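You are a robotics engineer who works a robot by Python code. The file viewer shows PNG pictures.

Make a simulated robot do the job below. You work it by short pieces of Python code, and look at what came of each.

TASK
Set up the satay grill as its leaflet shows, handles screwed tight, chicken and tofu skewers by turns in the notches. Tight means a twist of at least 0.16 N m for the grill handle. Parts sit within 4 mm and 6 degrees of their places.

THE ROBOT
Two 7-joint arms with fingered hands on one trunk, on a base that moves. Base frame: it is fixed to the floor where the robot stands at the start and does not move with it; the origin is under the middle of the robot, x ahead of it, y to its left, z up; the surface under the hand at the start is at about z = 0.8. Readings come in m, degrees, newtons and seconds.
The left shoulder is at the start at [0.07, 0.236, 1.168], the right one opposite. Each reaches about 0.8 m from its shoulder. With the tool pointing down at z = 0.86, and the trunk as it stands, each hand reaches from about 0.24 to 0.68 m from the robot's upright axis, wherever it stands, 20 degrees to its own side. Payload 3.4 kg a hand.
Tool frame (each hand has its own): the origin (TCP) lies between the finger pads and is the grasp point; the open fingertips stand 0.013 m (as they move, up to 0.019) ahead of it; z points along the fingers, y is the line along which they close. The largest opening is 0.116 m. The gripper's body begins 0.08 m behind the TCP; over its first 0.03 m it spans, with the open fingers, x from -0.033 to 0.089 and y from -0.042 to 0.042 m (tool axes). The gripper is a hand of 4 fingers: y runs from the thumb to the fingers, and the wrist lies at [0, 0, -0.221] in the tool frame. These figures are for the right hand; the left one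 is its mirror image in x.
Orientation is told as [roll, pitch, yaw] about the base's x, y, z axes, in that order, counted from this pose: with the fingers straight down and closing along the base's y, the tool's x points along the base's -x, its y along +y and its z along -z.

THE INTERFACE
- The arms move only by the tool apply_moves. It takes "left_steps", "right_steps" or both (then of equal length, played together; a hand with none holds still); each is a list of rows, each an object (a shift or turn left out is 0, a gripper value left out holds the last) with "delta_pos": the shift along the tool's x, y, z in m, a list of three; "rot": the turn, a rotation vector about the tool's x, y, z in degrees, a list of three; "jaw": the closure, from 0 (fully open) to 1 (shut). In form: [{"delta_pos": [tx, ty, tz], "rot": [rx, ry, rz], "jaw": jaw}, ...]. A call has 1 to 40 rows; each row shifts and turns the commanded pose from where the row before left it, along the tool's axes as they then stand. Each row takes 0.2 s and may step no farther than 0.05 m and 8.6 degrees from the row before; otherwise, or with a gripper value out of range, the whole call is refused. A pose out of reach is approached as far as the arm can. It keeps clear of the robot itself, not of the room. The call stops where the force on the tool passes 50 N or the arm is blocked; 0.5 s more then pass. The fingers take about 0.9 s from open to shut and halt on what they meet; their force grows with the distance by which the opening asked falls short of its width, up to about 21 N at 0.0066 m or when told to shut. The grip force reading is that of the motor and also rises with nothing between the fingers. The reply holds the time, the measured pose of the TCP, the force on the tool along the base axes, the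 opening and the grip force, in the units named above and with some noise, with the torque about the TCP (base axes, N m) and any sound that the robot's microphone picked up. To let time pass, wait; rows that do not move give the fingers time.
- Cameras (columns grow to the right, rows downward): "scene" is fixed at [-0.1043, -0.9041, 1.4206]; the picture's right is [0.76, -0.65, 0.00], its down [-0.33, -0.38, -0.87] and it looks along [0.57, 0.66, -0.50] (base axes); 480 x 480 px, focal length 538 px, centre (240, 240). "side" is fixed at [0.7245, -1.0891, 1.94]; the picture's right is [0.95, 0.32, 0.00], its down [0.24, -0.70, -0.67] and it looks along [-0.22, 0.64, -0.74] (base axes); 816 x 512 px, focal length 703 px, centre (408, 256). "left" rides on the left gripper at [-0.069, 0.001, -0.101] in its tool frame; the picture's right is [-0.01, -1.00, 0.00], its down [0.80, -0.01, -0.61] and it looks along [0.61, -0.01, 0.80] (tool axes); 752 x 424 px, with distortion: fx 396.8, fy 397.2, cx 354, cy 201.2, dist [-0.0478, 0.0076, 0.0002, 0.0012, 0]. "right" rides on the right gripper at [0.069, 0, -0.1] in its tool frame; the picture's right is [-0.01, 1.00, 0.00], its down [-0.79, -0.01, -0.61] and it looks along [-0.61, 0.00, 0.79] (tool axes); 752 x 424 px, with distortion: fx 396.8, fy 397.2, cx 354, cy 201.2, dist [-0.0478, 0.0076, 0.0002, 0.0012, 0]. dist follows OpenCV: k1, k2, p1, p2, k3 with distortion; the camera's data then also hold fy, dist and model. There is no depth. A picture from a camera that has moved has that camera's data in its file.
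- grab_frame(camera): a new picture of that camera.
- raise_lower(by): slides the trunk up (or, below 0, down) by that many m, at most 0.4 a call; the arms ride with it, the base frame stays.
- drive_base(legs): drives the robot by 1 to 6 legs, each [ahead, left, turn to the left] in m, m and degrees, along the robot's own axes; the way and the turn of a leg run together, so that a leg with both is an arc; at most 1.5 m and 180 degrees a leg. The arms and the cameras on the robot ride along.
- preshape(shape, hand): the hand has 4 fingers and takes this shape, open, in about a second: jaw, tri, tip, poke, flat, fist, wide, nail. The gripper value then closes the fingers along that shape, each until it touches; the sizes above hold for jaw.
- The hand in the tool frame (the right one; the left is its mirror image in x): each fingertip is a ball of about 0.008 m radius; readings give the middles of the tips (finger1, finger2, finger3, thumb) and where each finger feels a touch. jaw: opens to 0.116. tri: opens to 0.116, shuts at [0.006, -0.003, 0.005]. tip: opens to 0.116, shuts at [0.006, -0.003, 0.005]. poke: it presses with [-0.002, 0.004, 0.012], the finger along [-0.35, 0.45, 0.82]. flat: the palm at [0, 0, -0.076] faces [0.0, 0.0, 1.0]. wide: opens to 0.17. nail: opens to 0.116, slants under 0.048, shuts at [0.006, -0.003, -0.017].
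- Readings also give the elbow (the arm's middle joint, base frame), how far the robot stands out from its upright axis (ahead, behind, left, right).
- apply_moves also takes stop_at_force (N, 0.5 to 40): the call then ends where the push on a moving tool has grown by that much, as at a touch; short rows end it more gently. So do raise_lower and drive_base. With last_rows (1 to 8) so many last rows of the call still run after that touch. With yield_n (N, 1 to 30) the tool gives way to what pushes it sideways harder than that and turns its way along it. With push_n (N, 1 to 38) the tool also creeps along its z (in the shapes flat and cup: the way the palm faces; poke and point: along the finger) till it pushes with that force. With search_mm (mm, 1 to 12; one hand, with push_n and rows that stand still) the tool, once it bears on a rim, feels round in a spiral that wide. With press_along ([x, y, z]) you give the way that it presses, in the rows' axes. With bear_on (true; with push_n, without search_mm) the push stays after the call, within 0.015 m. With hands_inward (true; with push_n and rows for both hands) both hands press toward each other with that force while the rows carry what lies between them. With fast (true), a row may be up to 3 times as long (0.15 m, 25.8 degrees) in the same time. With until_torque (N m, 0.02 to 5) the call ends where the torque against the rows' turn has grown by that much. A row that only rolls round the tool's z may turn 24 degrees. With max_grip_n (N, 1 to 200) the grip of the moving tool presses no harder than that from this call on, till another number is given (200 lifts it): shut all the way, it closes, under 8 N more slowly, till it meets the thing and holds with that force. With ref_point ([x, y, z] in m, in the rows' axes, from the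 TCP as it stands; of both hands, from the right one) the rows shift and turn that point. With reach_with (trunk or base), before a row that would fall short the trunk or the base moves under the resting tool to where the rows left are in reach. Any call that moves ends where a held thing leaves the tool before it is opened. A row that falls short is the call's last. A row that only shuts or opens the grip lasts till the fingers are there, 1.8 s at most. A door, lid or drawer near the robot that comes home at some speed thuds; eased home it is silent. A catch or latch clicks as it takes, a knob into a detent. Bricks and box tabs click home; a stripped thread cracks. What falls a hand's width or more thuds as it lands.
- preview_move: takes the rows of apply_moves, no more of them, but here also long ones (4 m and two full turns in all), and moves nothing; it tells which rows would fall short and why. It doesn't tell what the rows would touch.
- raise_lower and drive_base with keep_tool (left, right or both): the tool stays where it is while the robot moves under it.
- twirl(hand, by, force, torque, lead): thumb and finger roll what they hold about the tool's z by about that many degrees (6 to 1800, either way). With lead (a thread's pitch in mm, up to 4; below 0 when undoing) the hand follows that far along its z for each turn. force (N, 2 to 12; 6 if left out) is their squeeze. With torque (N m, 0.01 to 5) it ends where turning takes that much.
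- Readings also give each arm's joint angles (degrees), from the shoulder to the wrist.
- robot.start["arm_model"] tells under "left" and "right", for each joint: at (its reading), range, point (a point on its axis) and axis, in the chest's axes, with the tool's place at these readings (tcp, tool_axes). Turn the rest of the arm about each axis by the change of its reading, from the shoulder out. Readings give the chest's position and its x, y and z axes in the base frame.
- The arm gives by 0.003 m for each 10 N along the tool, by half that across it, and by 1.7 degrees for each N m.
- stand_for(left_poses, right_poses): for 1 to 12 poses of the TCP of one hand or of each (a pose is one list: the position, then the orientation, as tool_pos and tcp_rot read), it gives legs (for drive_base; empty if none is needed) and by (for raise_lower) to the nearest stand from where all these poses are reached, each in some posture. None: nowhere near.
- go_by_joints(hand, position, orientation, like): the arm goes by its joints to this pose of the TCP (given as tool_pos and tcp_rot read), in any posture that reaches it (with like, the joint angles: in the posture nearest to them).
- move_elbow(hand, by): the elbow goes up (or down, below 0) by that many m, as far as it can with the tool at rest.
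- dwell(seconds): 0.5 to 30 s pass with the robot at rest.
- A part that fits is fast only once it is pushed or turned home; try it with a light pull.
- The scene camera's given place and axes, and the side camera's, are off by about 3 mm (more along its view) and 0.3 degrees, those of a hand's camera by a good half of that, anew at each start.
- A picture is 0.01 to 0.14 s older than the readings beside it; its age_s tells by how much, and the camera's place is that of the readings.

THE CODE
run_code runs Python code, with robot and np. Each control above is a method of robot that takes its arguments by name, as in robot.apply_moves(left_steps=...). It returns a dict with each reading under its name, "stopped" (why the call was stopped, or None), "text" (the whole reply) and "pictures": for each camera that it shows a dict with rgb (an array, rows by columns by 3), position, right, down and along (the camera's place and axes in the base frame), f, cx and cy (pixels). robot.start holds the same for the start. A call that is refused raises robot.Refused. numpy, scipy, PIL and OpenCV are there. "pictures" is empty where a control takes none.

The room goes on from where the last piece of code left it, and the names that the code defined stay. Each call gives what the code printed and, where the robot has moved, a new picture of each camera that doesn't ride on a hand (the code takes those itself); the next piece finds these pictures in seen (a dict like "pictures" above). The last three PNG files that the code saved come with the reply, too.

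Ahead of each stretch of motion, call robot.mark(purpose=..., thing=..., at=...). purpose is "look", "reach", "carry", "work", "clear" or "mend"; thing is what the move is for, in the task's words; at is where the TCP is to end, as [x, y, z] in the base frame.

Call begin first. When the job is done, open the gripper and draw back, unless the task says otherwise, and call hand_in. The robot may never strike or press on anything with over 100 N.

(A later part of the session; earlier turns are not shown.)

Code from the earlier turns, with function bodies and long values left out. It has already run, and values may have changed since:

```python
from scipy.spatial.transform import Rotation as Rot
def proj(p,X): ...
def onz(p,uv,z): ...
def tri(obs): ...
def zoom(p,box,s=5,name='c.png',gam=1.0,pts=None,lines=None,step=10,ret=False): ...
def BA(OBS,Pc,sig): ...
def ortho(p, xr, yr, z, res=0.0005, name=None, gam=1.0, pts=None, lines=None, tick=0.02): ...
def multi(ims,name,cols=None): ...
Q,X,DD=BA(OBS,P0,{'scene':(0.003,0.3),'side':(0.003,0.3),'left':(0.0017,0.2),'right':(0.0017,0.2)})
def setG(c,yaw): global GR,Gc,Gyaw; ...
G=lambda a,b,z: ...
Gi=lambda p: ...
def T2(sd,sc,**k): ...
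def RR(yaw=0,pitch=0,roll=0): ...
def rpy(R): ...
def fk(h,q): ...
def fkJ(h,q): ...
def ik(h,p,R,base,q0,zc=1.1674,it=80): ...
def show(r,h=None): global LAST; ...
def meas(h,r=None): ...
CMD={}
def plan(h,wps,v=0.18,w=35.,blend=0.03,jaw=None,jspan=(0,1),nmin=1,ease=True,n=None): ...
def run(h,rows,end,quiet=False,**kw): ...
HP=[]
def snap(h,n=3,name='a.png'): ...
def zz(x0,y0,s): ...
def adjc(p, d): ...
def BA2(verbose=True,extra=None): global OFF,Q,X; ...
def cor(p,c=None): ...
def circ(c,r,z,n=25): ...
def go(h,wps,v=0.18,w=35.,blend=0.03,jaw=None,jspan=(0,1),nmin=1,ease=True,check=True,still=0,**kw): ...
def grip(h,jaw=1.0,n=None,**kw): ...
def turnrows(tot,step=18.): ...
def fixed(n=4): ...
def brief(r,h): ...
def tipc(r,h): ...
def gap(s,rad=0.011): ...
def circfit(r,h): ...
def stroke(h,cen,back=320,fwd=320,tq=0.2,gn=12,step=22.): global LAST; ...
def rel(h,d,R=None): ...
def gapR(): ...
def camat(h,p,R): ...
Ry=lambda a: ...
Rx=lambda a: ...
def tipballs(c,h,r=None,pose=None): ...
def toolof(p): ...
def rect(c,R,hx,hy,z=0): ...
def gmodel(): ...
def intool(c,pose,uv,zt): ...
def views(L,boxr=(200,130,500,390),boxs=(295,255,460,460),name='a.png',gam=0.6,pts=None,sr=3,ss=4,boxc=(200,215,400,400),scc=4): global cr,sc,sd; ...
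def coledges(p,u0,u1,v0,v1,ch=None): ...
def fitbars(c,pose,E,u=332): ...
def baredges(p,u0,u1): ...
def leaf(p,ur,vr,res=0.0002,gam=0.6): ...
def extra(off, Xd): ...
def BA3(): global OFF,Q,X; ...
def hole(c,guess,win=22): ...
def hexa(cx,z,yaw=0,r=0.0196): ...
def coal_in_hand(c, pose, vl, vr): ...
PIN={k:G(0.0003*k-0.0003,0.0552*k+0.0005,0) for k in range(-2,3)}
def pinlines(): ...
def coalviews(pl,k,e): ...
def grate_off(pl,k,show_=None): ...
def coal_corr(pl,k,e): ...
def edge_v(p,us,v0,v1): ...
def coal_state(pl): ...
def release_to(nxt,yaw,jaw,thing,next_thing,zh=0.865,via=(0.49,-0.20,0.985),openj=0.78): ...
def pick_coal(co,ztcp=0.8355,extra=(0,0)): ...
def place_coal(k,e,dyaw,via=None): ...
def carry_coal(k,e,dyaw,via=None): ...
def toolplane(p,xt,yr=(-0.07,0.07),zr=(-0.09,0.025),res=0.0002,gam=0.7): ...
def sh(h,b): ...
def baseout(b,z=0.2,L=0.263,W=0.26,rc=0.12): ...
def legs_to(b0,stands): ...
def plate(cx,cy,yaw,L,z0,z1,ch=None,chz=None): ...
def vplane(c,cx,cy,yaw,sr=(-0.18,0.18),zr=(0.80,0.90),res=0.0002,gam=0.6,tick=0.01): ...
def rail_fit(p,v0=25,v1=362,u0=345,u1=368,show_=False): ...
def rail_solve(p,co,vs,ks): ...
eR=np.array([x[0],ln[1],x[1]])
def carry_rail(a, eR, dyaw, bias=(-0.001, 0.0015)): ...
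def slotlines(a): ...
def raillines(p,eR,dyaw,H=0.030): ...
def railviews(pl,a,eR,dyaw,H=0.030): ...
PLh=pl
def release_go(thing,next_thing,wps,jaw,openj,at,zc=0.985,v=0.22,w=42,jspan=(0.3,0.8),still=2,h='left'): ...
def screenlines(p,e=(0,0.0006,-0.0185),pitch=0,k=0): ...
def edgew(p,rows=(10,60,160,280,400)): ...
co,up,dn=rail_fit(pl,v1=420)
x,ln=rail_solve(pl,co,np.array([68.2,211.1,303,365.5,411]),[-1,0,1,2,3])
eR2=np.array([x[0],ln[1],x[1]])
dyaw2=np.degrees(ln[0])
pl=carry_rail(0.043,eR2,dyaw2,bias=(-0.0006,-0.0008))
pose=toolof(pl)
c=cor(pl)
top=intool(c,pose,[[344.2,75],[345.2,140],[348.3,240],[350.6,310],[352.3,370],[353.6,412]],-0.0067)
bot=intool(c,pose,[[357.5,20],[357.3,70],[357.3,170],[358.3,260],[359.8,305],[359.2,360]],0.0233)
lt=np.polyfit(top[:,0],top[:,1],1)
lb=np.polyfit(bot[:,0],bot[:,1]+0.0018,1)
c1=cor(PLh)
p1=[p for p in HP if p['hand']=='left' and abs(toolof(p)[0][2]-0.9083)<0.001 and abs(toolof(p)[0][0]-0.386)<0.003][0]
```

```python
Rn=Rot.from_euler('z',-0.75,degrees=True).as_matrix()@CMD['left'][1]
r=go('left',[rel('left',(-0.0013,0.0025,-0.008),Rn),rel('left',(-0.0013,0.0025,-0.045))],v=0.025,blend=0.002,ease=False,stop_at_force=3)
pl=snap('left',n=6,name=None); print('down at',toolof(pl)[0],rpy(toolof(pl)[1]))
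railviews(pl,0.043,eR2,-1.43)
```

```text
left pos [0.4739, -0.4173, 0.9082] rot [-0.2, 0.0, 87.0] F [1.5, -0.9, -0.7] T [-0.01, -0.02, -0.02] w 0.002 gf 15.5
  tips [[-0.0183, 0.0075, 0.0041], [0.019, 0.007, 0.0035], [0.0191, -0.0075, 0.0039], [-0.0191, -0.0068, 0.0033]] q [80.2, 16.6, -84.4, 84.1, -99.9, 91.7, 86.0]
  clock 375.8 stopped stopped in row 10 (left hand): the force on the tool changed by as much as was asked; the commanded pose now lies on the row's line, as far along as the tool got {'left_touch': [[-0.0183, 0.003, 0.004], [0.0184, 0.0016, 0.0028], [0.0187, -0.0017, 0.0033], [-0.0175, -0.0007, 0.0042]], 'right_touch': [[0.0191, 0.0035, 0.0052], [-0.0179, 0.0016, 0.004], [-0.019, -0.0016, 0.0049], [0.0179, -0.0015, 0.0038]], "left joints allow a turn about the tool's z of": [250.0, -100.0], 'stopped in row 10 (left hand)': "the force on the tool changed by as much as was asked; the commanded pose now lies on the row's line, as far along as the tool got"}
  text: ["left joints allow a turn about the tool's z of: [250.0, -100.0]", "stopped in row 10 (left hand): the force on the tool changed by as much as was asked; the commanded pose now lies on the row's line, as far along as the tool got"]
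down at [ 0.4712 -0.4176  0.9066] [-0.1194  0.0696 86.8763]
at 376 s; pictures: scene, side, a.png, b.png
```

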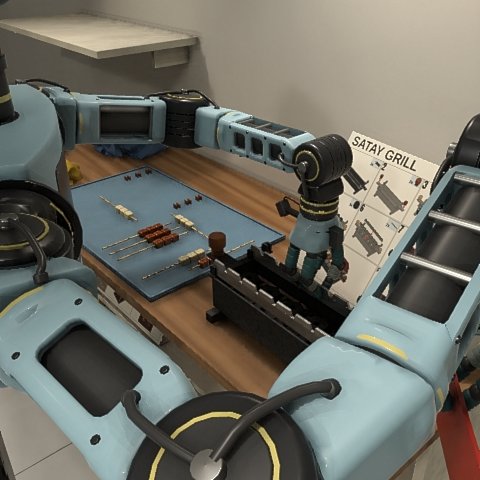

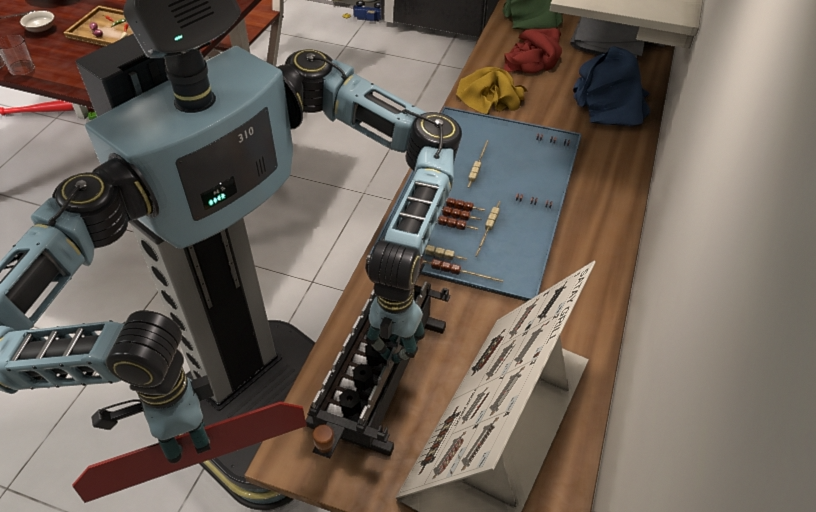

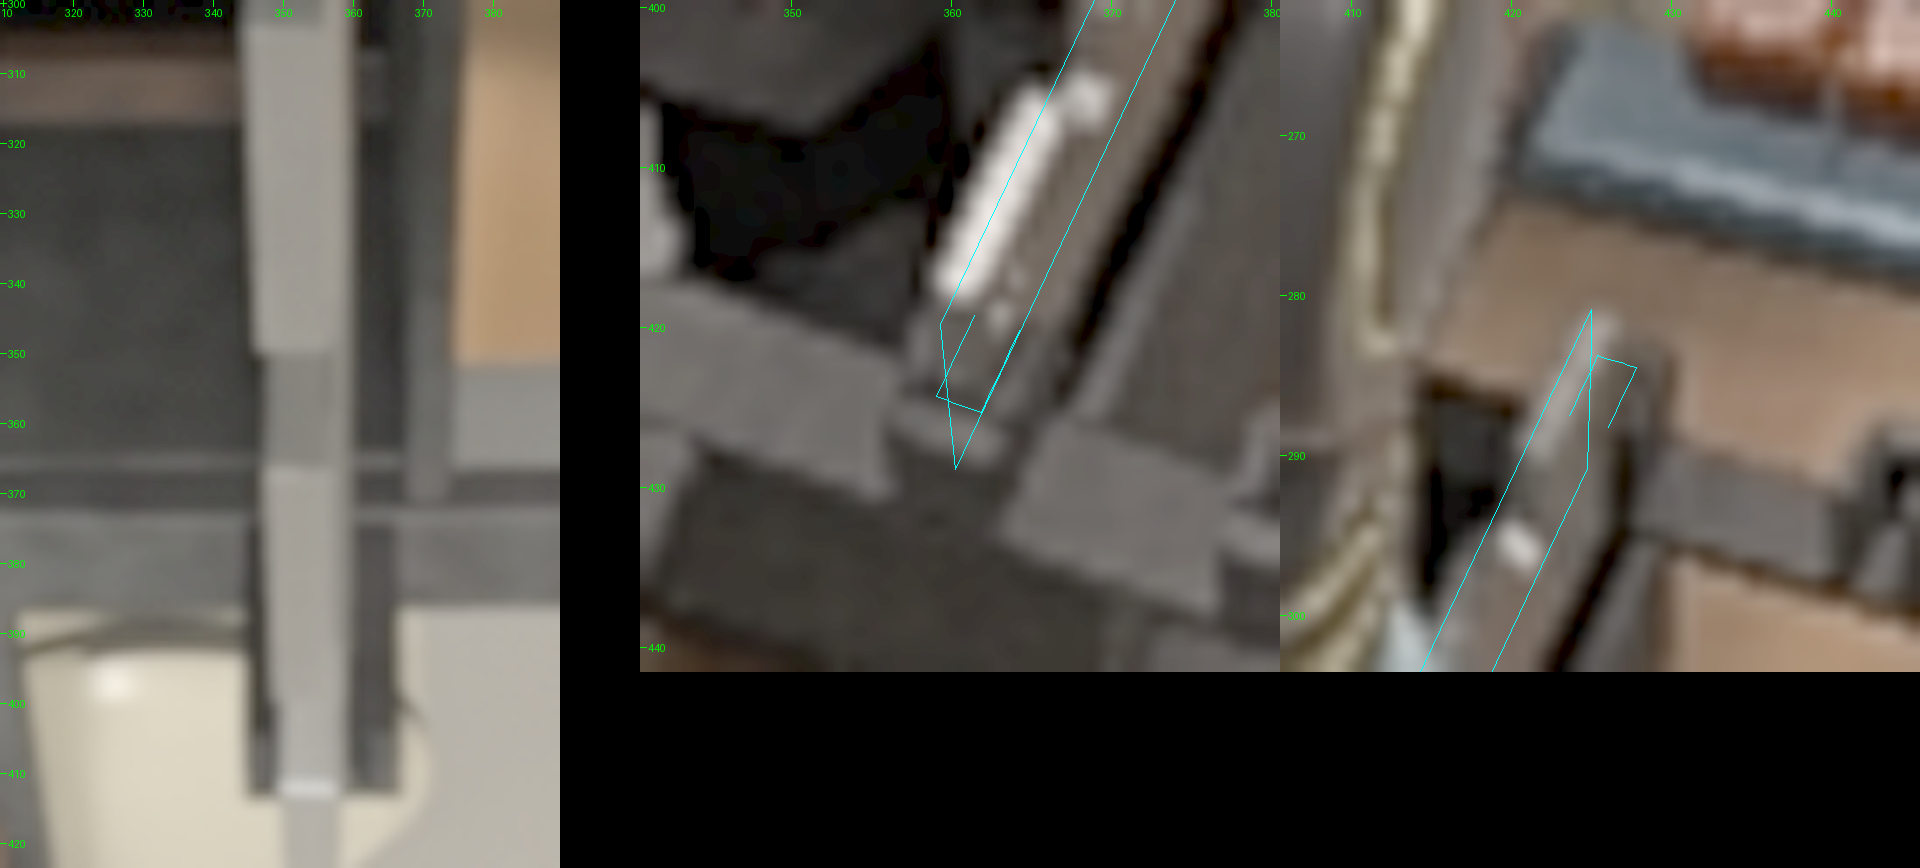

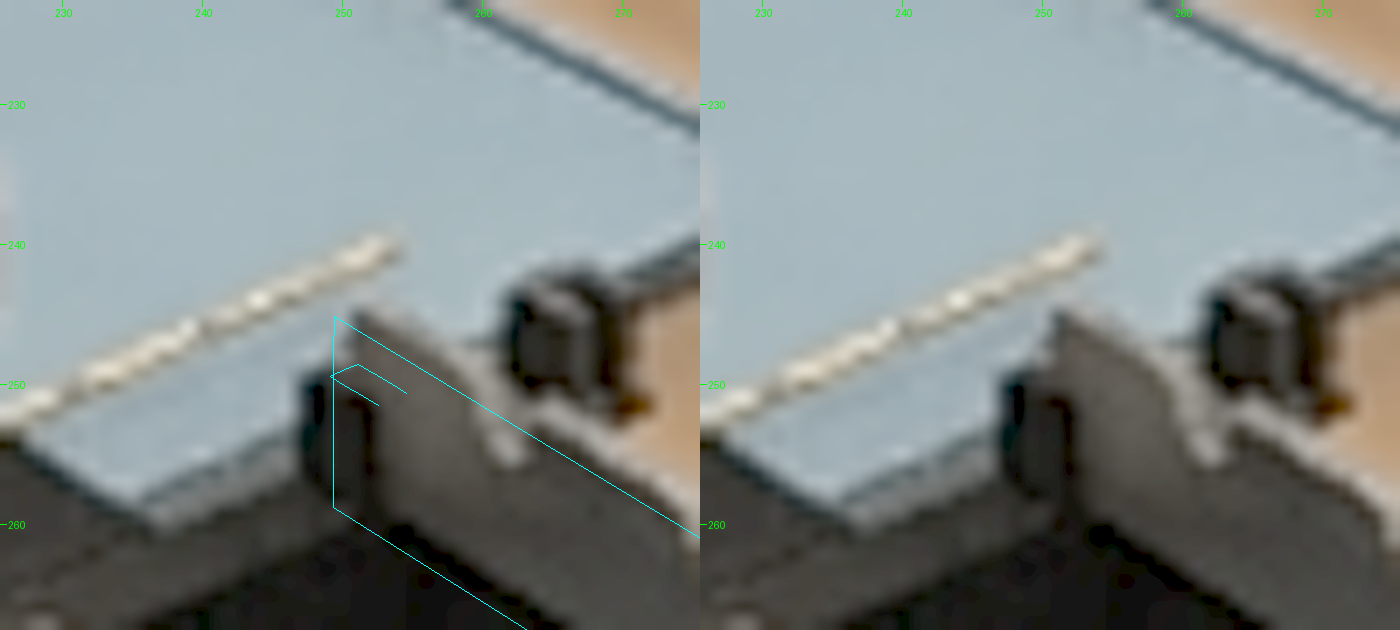

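```python
print({k:np.round(v,4) for k,v in X.items() if k[0] in 'ct' and k[1].isdigit()})
pt=CMD['left'][0]
r=release_go('notched rail','chicken skewer',[((0.50,-0.27,0.985),RR(130)),((0.523,-0.128,0.97),RR(179.5))],0.8,0.86,(0.523,-0.128,0.822),zc=0.975,v=0.18,w=42)
pl=snap('left',n=6,name='b.png'); cl=cor(pl); print(toolof(pl)[0],rpy(toolof(pl)[1]))
pr=snap('right',n=6,name=None); print(edgew(pr,(10,60,160,180,400,415)))
sc,sd=fixed(5)
zoom(sd,(295,255,460,460),5,name='a.png',gam=0.6)
```

```text
{'c1L': array([0.3302, 0.0655, 0.8187]), 'c1S': array([0.5152, 0.0681, 0.8185]), 'c2L': array([0.3306, 0.0344, 0.8186]), 'c2S': array([0.5152, 0.0356, 0.8191]), 'c3L': array([0.3309, 0.0024, 0.8181]), 't1L': array([ 0.3311, -0.0943,  0.8192]), 't1S': array([ 0.5165, -0.0926,  0.8185]), 'c4S': array([ 0.4214, -0.1286,  0.8177]), 'c4L': array([ 0.606 , -0.1275,  0.8195]), 't2S': array([0.5398, 0.1083, 0.8175]), 't2L': array([ 0.5353, -0.0783,  0.8183]), 't3L': array([0.4561, 0.3148, 0.8184]), 't3S': array([0.4576, 0.1303, 0.8181]), 'c3S': array([0.5149, 0.0034, 0.8199])}
left pos [0.5268, -0.1246, 0.97] rot [0.0, 0.1, 179.6] F [-0.8, 0.1, 0.7] T [0.01, 0.0, 0.03] w 0.0231 gf 0.0
  tips [[-0.0189, 0.0184, 0.0045], [0.0185, 0.0193, 0.0035], [0.0197, -0.0194, 0.0047], [-0.0184, -0.0199, 0.0047]] q [77.8, 72.3, -72.1, 114.7, -90.9, 96.9, 153.4]
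  clock 381.7 stopped None {'left_mean force': [0.03, 0.16, 0.17], 'right_mean force': [0.04, -0.11, -2.53], 'right_touch': [[0.0195, 0.0032, 0.0048], [-0.0177, 0.002, 0.0039], [-0.0184, -0.0025, 0.0046], [0.0182, -0.0009, 0.0036]], "left joints allow a turn about the tool's z of": [320.0, -10.0]}
  err mm [3.8 3.4 0. ] deg [-0.0008 -0.1     0.1   ]
[ 0.5277 -0.1253  0.9697] [  0.159    0.2083 179.2635]
[(358.2, 19.7), (357.4, 18.2), (356.0, 17.0), (355.8, 15.7), (352.2, 8.7), (352.1, 7.7)]
at 382 s; pictures: scene, side, b.png, a.png
```

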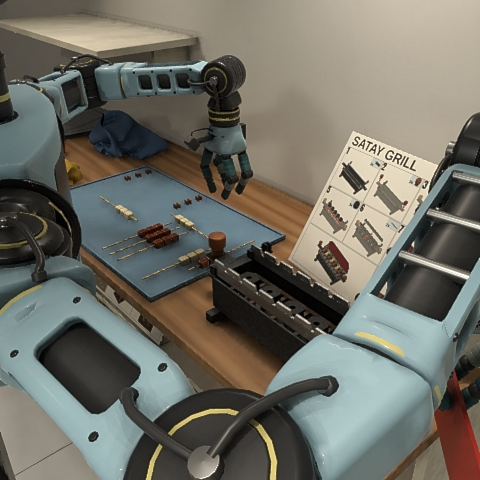

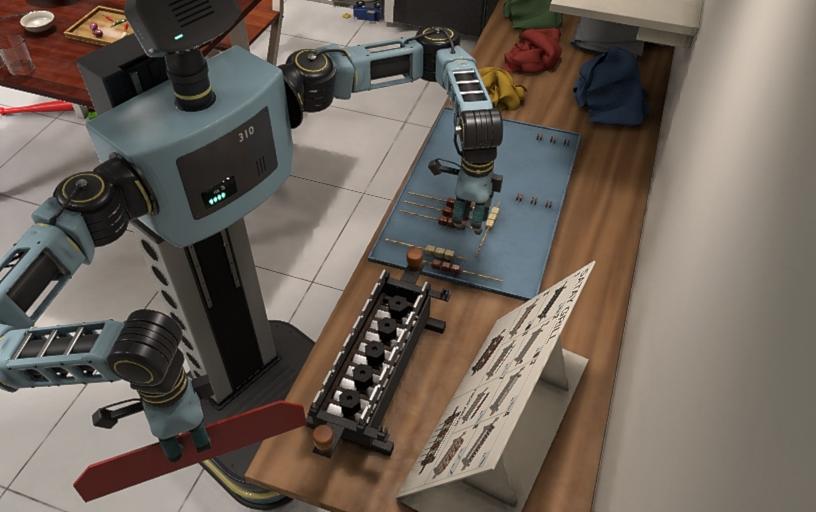

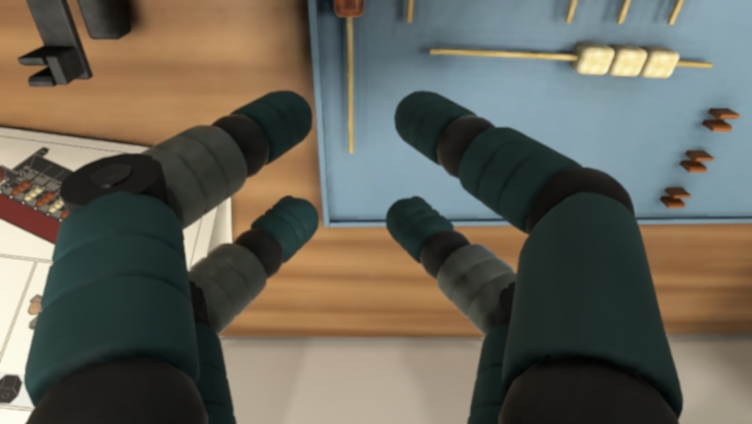

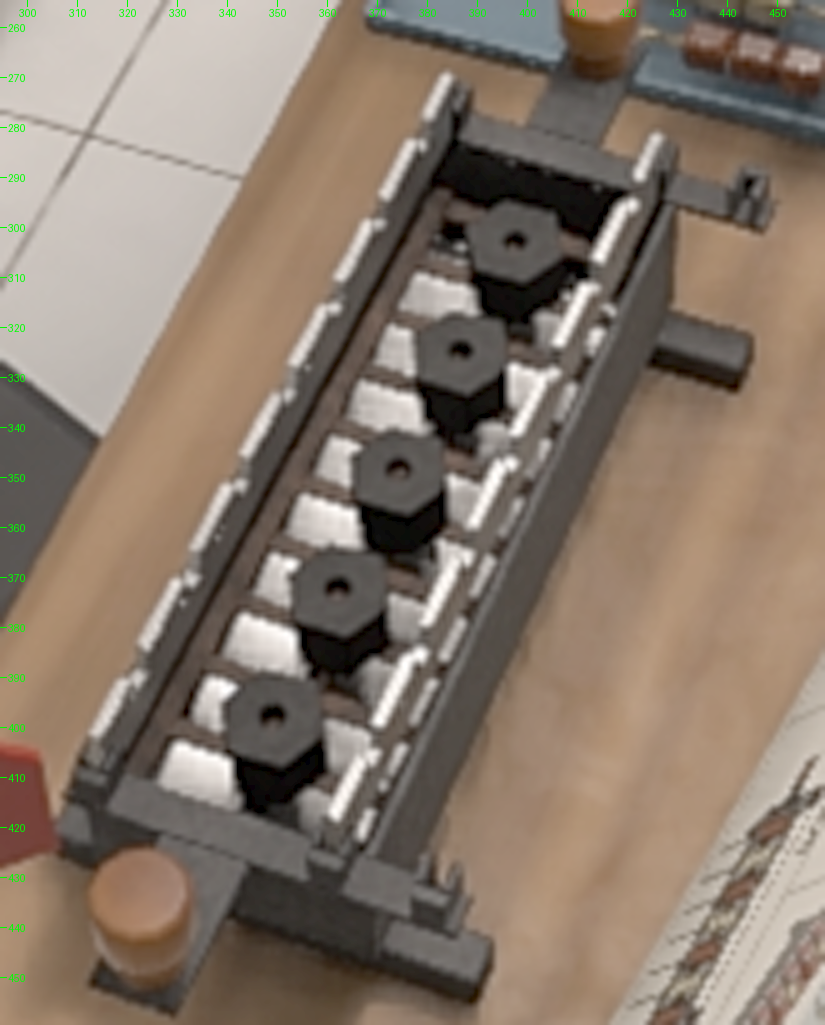

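```python
def screen_inhand(pr,zt=-0.0185,rows=(10,40,60,150,170,385,405)):
    c=cor(pr); pose=toolof(pr); E=edgew(pr,rows)
    P=intool(c,pose,[[e[0],v] for e,v in zip(E,rows)],zt); ln=np.polyfit(P[:,0],P[:,1],1)
    print(E,(P[:,1]-np.polyval(ln,P[:,0]))*1000,'y0 %.2f yaw %.2f'%(ln[1]*1e3,np.degrees(ln[0]))); return ln
ln=screen_inhand(pr)
k=np.degrees(ln[0]); Rp=RR(Gyaw+90+k); d=Rp@np.array([1,ln[0],0]); print('screen yaw',np.degrees(np.arctan2(d[0],-d[1])))
tgt=G(0.0805,0,0.982)-Rp@np.array([0,ln[1],0]); print(tgt)
CMD['right']=toolof(pr)
robot.mark(purpose='carry',thing='wind screen',at=[tgt[0],tgt[1],0.949])
r=go('right',[((tgt[0],tgt[1],1.035),Rp),(tgt,Rp)],v=0.16,w=25,blend=0.035,still=3)
pr=snap('right',n=6,name=None); print(toolof(pr)[0]-tgt,rpy(toolof(pr)[1]))
ln=screen_inhand(pr)
def screenviews(pr,ln):
    L=slotlines(0.0805)+screenlines(pr,(0,ln[1],-0.0185),0,np.degrees(ln[0])); sc,sd=fixed(5); pl=snap('left',n=5,name=None); cl=cor(pl); cr=cor(pr); a=0.0805
    u,v=proj(cr,G(a,0.16,0.9))[0].astype(int)
    ims=[zoom(cr,(u-40,v-50,u+40,v+50),7,gam=0.5,ret=True,lines=slotlines(a))]
    for s in(-1,1):
        u,v=proj(sd,G(a,s*0.158,0.905))[0].astype(int); ims.append(zoom(sd,(u-20,v-22,u+20,v+20),16,gam=0.55,lines=L,ret=True))
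    multi(ims,'a.png')
    u,v=proj(sc,G(a,0.158,0.905))[0].astype(int)
    multi([zoom(sc,(u-25,v-25,u+25,v+20),14,gam=0.5,lines=L,ret=True),zoom(cl,(0,0,130,130),6,gam=0.5,lines=L,ret=True)],'b.png')
    return cl,cr,sc,sd
cl,cr,sc,sd=screenviews(pr,ln)
zoom(cr,(200,0,560,424),3,name='c.png',gam=0.55,step=20,lines=[[G(0.0435,k*0.042+s*0.0145+0.021,0.917) for s in(-1,1)] for k in range(-3,3)]+slotlines(0.0805))
```

```text
[(358.2, 19.7), (357.8, 18.9), (357.4, 18.2), (355.9, 17.4), (356.0, 16.9), (352.2, 9.2), (352.2, 8.3)] [-0.0198 -0.0001 -0.014  -0.0237  0.0781 -0.0713  0.0509] y0 -0.55 yaw 1.29
screen yaw -1.768384889155509
[ 0.5096 -0.4181  0.982 ]
right pos [0.5102, -0.4198, 0.9818] rot [0.1, -0.1, 89.3] F [-0.3, -0.8, -2.8] T [-0.04, 0.02, 0.01] w 0.0001 gf 18.0
  tips [[0.0189, 0.0072, 0.0049], [-0.019, 0.0071, 0.0045], [-0.0197, -0.0065, 0.0041], [0.018, -0.0059, 0.0035]] q [92.0, 3.0, -85.3, 63.6, -90.4, 95.1, 39.2]
  clock 386.7 stopped None {'left_mean force': [0.1, -0.12, -0.02], 'right_mean force': [-0.04, -0.15, -2.61], 'right_touch': [[0.0185, 0.0032, 0.0037], [-0.0184, 0.0019, 0.0048], [-0.0188, -0.0025, 0.0039], [0.0189, -0.0016, 0.0045]], "right joints allow a turn about the tool's z of": [130.0, -210.0]}
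  err mm [ 0.5519 -1.7293 -0.2   ] deg [ 0.101   0.099  -0.2236]
[-0.0008 -0.0016  0.0003] [ 0.162  -0.036  89.3981]
[(357.9, 19.6), (357.4, 18.6), (357.3, 18.6), (355.8, 17.2), (355.4, 16.0), (352.2, 10.5), (352.0, 9.7)] [-0.0135 -0.0166  0.0284  0.0138 -0.0079 -0.0192  0.0151] y0 -0.61 yaw 1.29
at 387 s; pictures: scene, side, a.png, b.png, c.png
```

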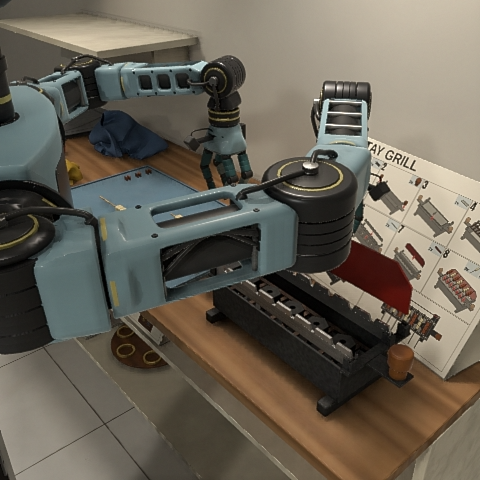

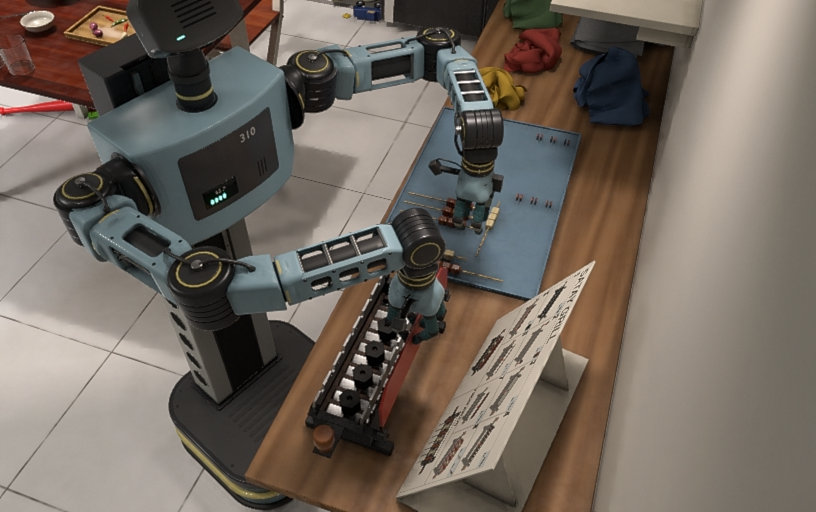

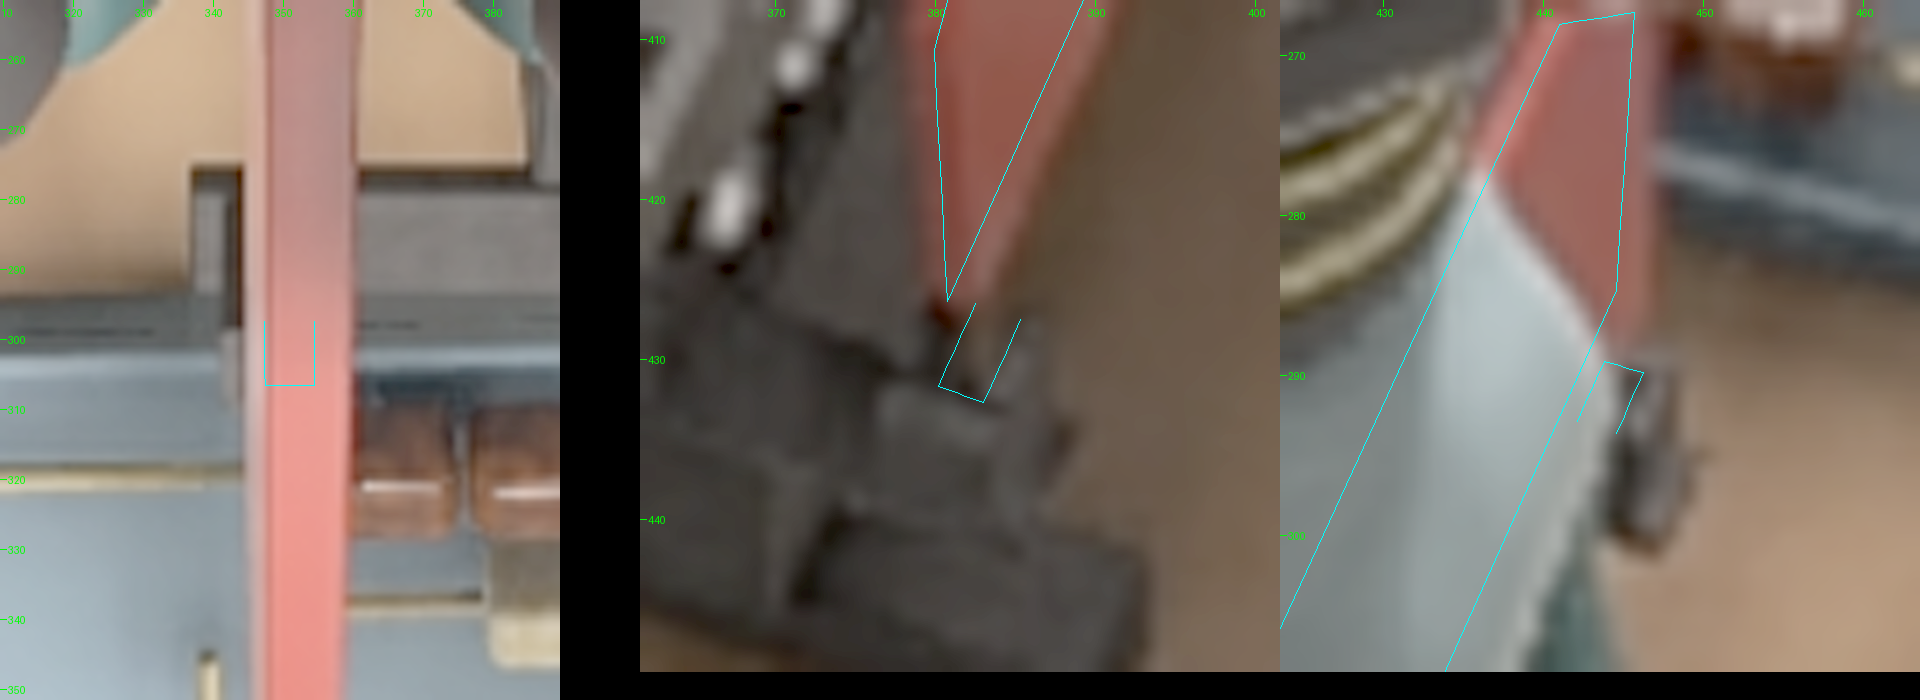

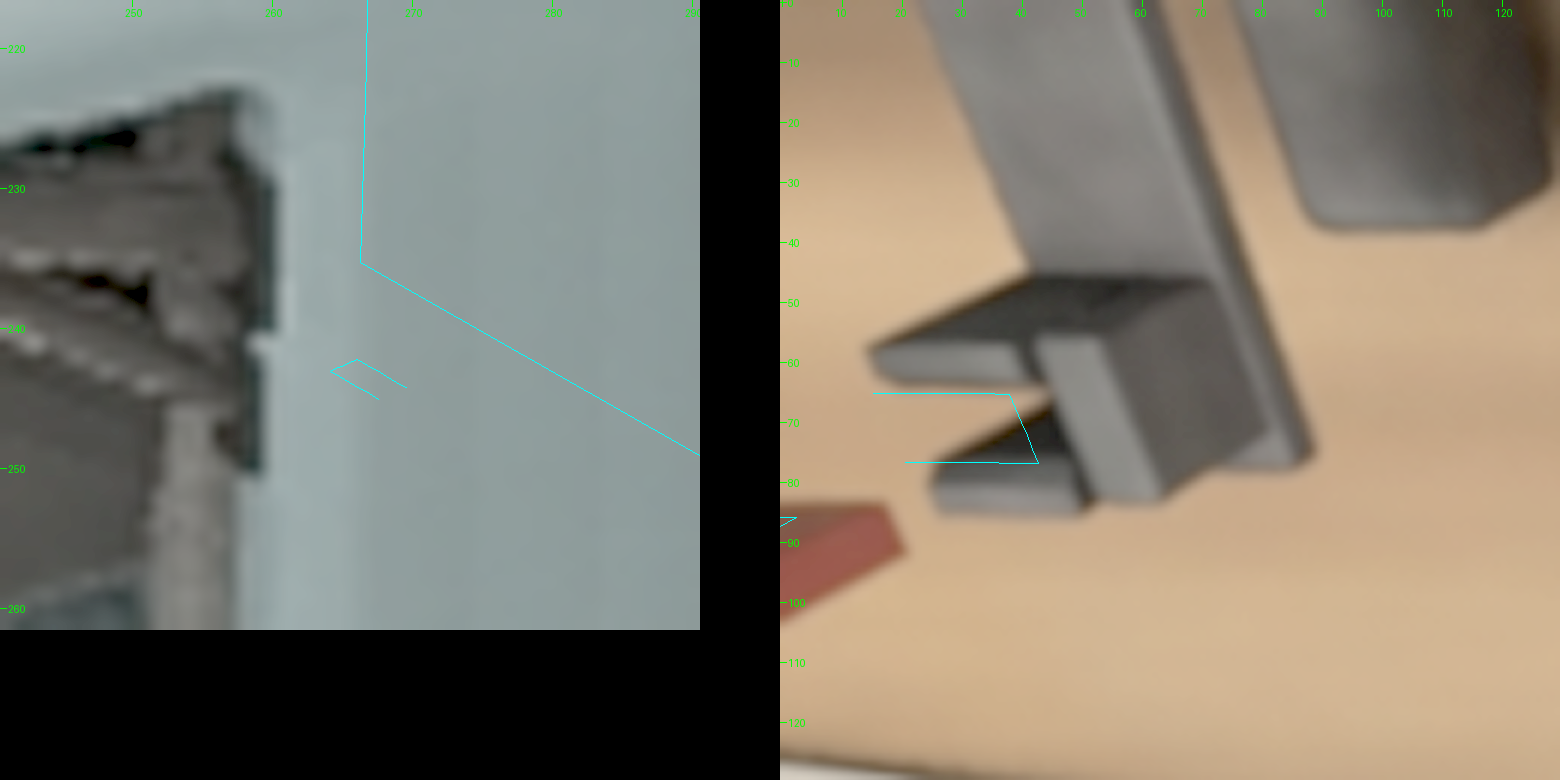

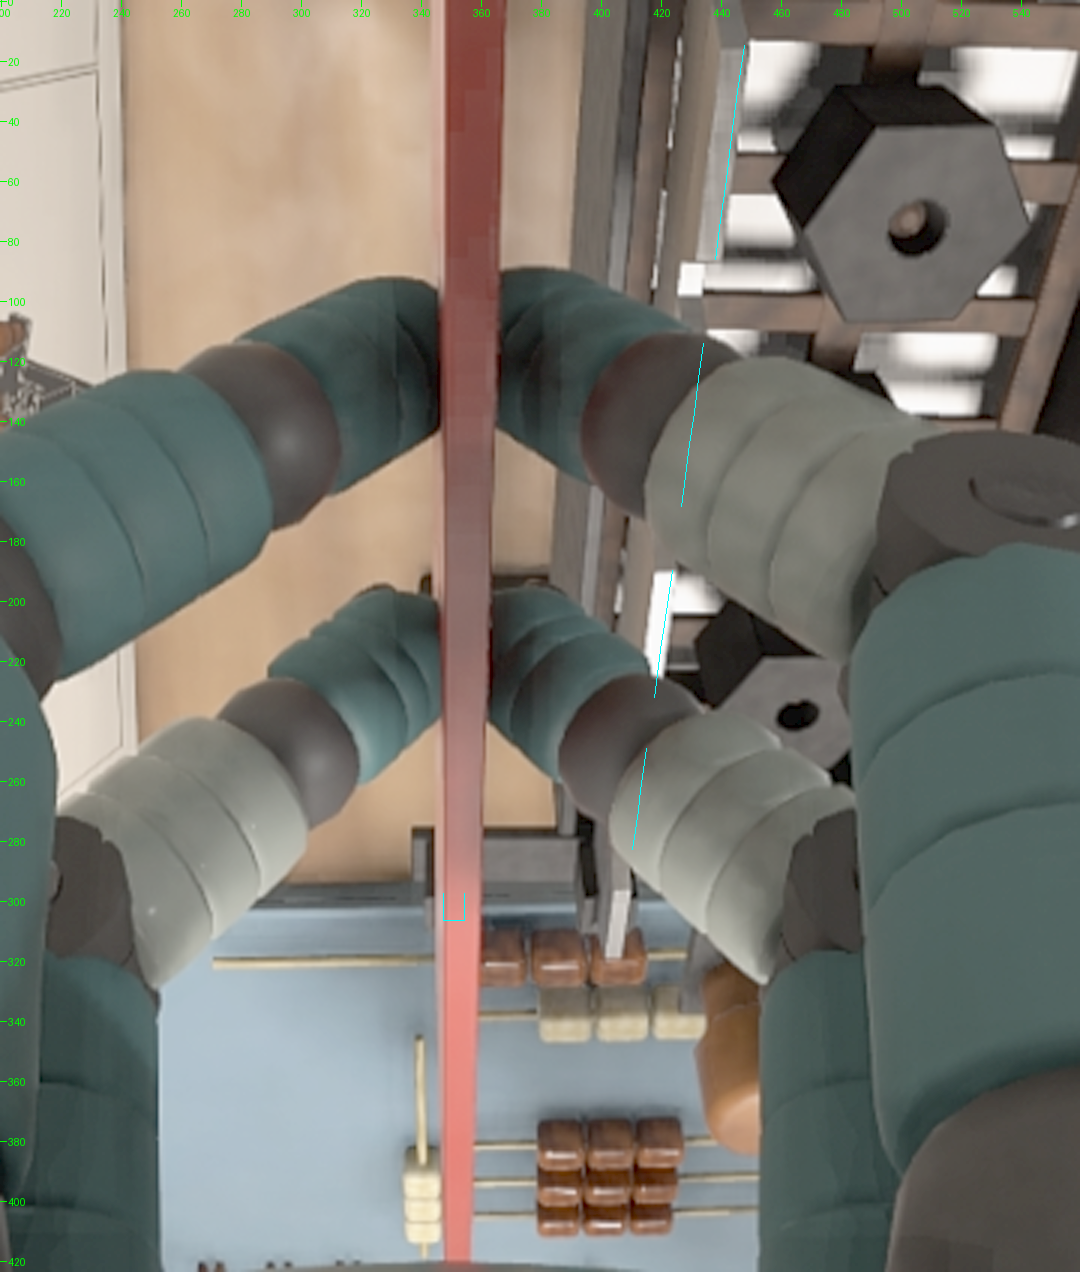

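```python
L=slotlines(0.0805)+screenlines(pr,(0,ln[1],-0.0185),0,np.degrees(ln[0]))
multi([zoom(sc,(375,255,430,345),10,gam=0.5,lines=L,ret=True),zoom(sc,(375,255,430,345),10,gam=0.5,ret=True),zoom(sd,(370,380,410,445),14,gam=0.55,ret=True)],'a.png')
multi([zoom(sd,(430,255,460,305),16,gam=0.55,ret=True),zoom(cl,(0,50,70,115),12,gam=0.5,ret=True)],'b.png')
zoom(sc,(325,230,425,325),12,name='c.png',gam=0.5,lines=L)
```

```text
at 387 s; pictures: a.png, b.png, c.png
```

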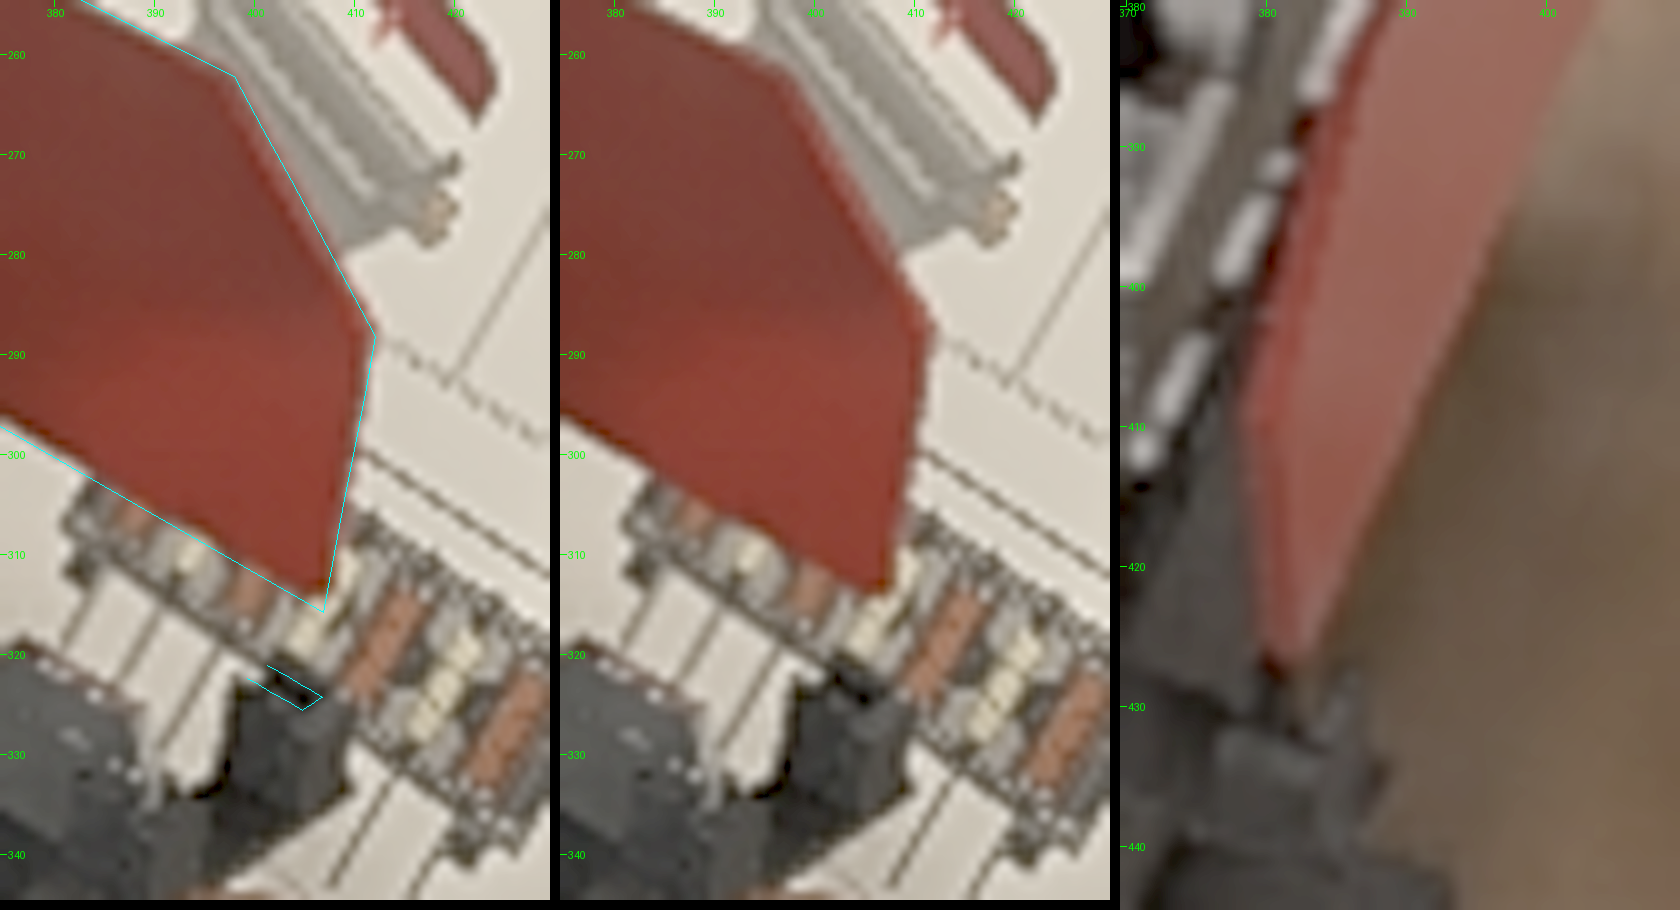

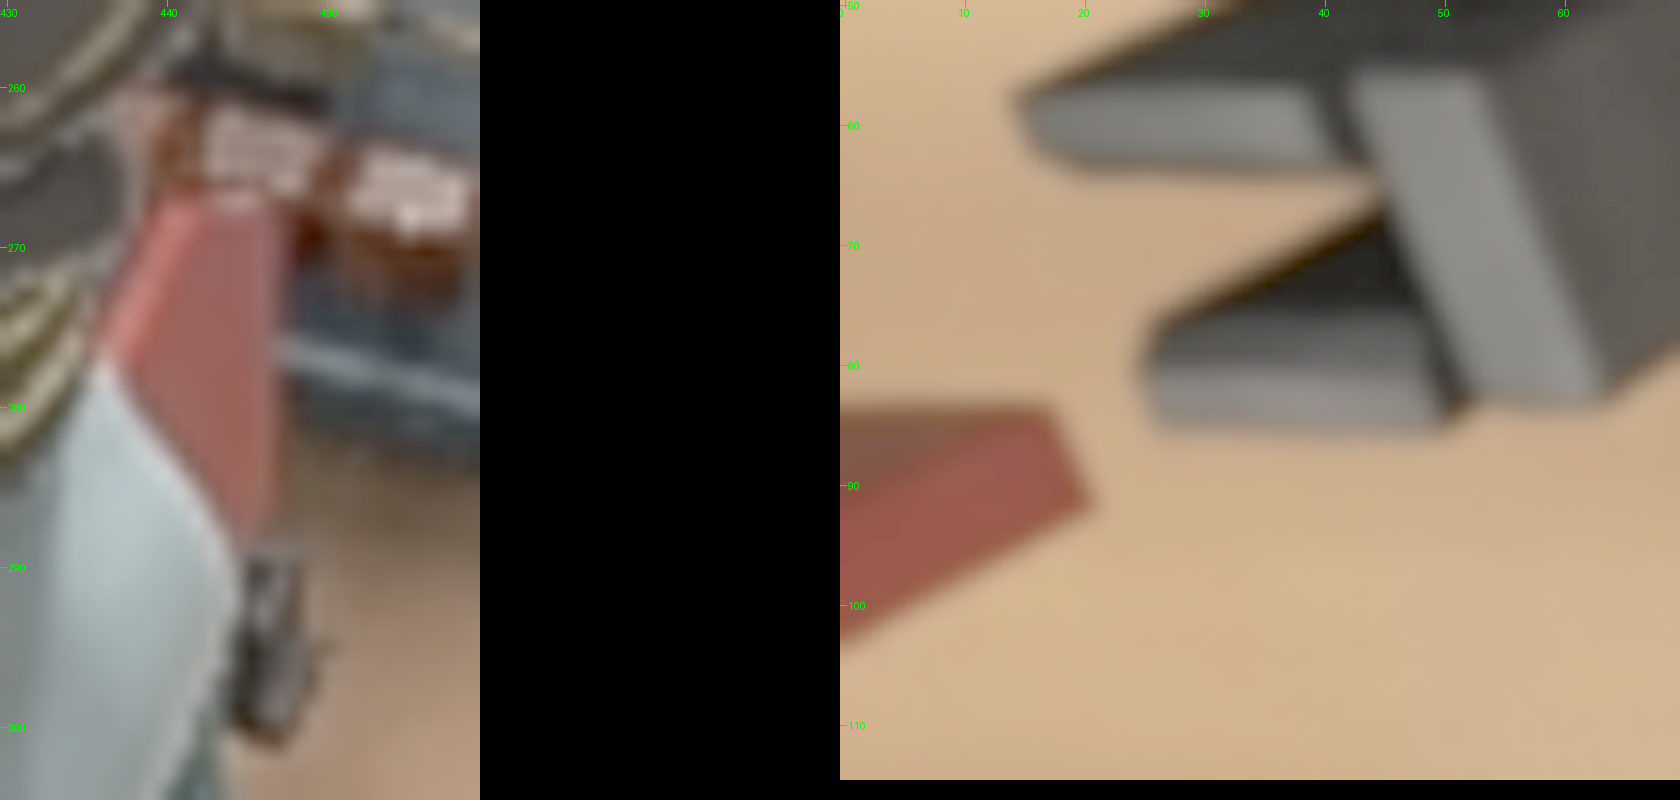

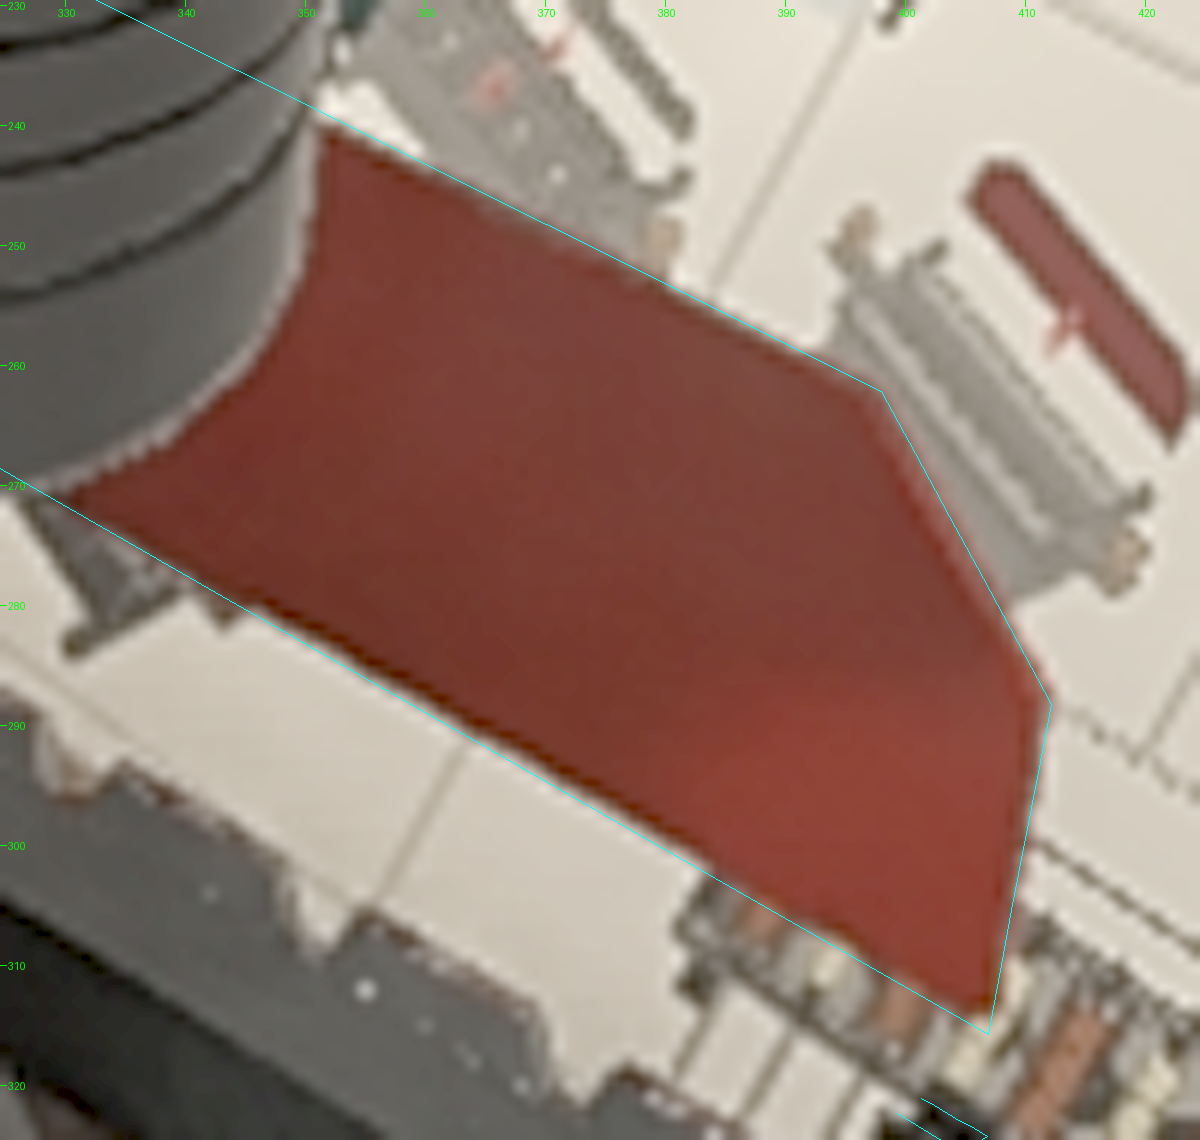

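```python
def shiftc(c,d): c=dict(c); c['position']=c['position']+np.array(d); return c
Pm,res=tri([(sc,np.array([406.8,314.0])),(sd,np.array([381.6,426.4]))]); print('-y corner',np.array(Gi(Pm))*1000,res)
cl2=shiftc(cl,(0.0005,0,0.003))
Pp,res=tri([(cl2,np.array([19,87.5])),(sd,np.array([445.6,286.0]))]); print('+y corner',np.array(Gi(Pp))*1000,res)
print('slot inner',np.array(Gi(onz(cl2,[[47.2,69.4]],0.903)))*1000,'outer',np.array(Gi(onz(cl2,[[58,69.4]],0.903)))*1000)
for z in(0.912,0.914,0.916,0.918,0.92): print(z,np.array(Gi(onz(cl2,[[19,87.5]],z)))*1000)
print('right cam: slot left outer',np.array(Gi(onz(cr,[[341.2,304]],0.903)))*1000,'screen bottom +x face',[np.array(Gi(onz(cr,[[u,v]],0.917)))*1000 for u,v in[(343.5,40),(344.2,170),(344.4,270),(344.6,310)]])
print('coal0',np.array(Gi(onz(cr,[[504.7,75]],0.879)))*1000,'coal2',np.array(Gi(onz(cr,[[465,237.8]],0.879)))*1000)
print('slot -y side',np.array(Gi(onz(sd,[[381.0,434.0]],0.903)))*1000)
```

```text
-y corner [  80.7597 -159.8838  922.1187] [array([0.4, 0.4]), array([ 0.1, -0.5])]
+y corner [ 82.8669 158.1491 917.6395] [array([-1.5, -1.9]), array([ 0.4, -0. ])]
slot inner [ 81.3216 162.0415 903.    ] outer [ 81.2777 166.9047 903.    ]
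0.912 [ 85.9699 153.3666 912.    ]
0.914 [ 85.1514 155.1476 914.    ]
0.916 [ 84.333  156.9285 916.    ]
0.918 [ 83.5145 158.7094 918.    ]
0.92 [ 82.696  160.4904 920.    ]
right cam: slot left outer [ 87.4166 158.1339 903.    ] screen bottom +x face [array([ 84.2027, -25.4798, 917.    ]), array([ 84.2529,  36.6453, 917.    ]), array([ 84.5978, 108.1214, 917.    ]), array([ 84.7261, 146.6271, 917.    ])]
coal0 [  0.6231   1.3592 879.    ] coal2 [  1.3437 116.286  879.    ]
slot -y side [  80.7997 -164.3584  903.    ]
at 387 s; pictures: none, as the robot has not moved
```

```python
Rn=Rot.from_euler('xz',[0.75,0.25],degrees=True).as_matrix()@CMD['right'][1]
r=go('right',[rel('right',(-0.0012,0.0002,-0.007),Rn),rel('right',(-0.0012,0.0002,-0.039))],v=0.025,blend=0.002,ease=False,stop_at_force=4.5)
pr=snap('right',n=6,name=None); print('down at',toolof(pr)[0],rpy(toolof(pr)[1]))
ln=screen_inhand(pr)
cl,cr,sc,sd=screenviews(pr,ln)
zoom(sc,(365,280,425,345),12,name='c.png',gam=0.5)
```

```text
right pos [0.5078, -0.4197, 0.949] rot [0.1, -0.8, 89.6] F [0.7, 0.0, -2.0] T [-0.03, -0.02, -0.01] w 0.0001 gf 18.0
  tips [[0.0189, 0.0072, 0.0049], [-0.019, 0.0071, 0.0045], [-0.0197, -0.0065, 0.0041], [0.0185, -0.0058, 0.004]] q [88.7, 4.1, -86.9, 65.0, -91.9, 91.6, 39.1]
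  clock 389.0 stopped stopped in row 8 (right hand): the force on the tool changed by as much as was asked; the commanded pose now lies on the row's line, as far along as the tool got {'right_touch': [[0.019, 0.0026, 0.004], [-0.0179, 0.0026, 0.004], [-0.0192, -0.002, 0.0045], [0.0192, -0.0008, 0.0037]], "right joints allow a turn about the tool's z of": [130.0, -210.0], 'stopped in row 8 (right hand)': "the force on the tool changed by as much as was asked; the commanded pose now lies on the row's line, as far along as the tool got"}
  text: ["right joints allow a turn about the tool's z of: [130.0, -210.0]", "stopped in row 8 (right hand): the force on the tool changed by as much as was asked; the commanded pose now lies on the row's line, as far along as the tool got"]
down at [ 0.5079 -0.419   0.9493] [ 0.1588 -0.8001 89.5712]
[(359.5, 20.1), (358.9, 19.1), (358.4, 18.2), (349.9, 3.1), (356.3, 15.9), (351.4, 10.0), (351.1, 9.4)] [ 0.2761  0.2832  0.2671 -1.2994  0.3081  0.0713  0.0936] y0 -0.76 yaw 1.46
at 389 s; pictures: scene, side, a.png, b.png, c.png
```

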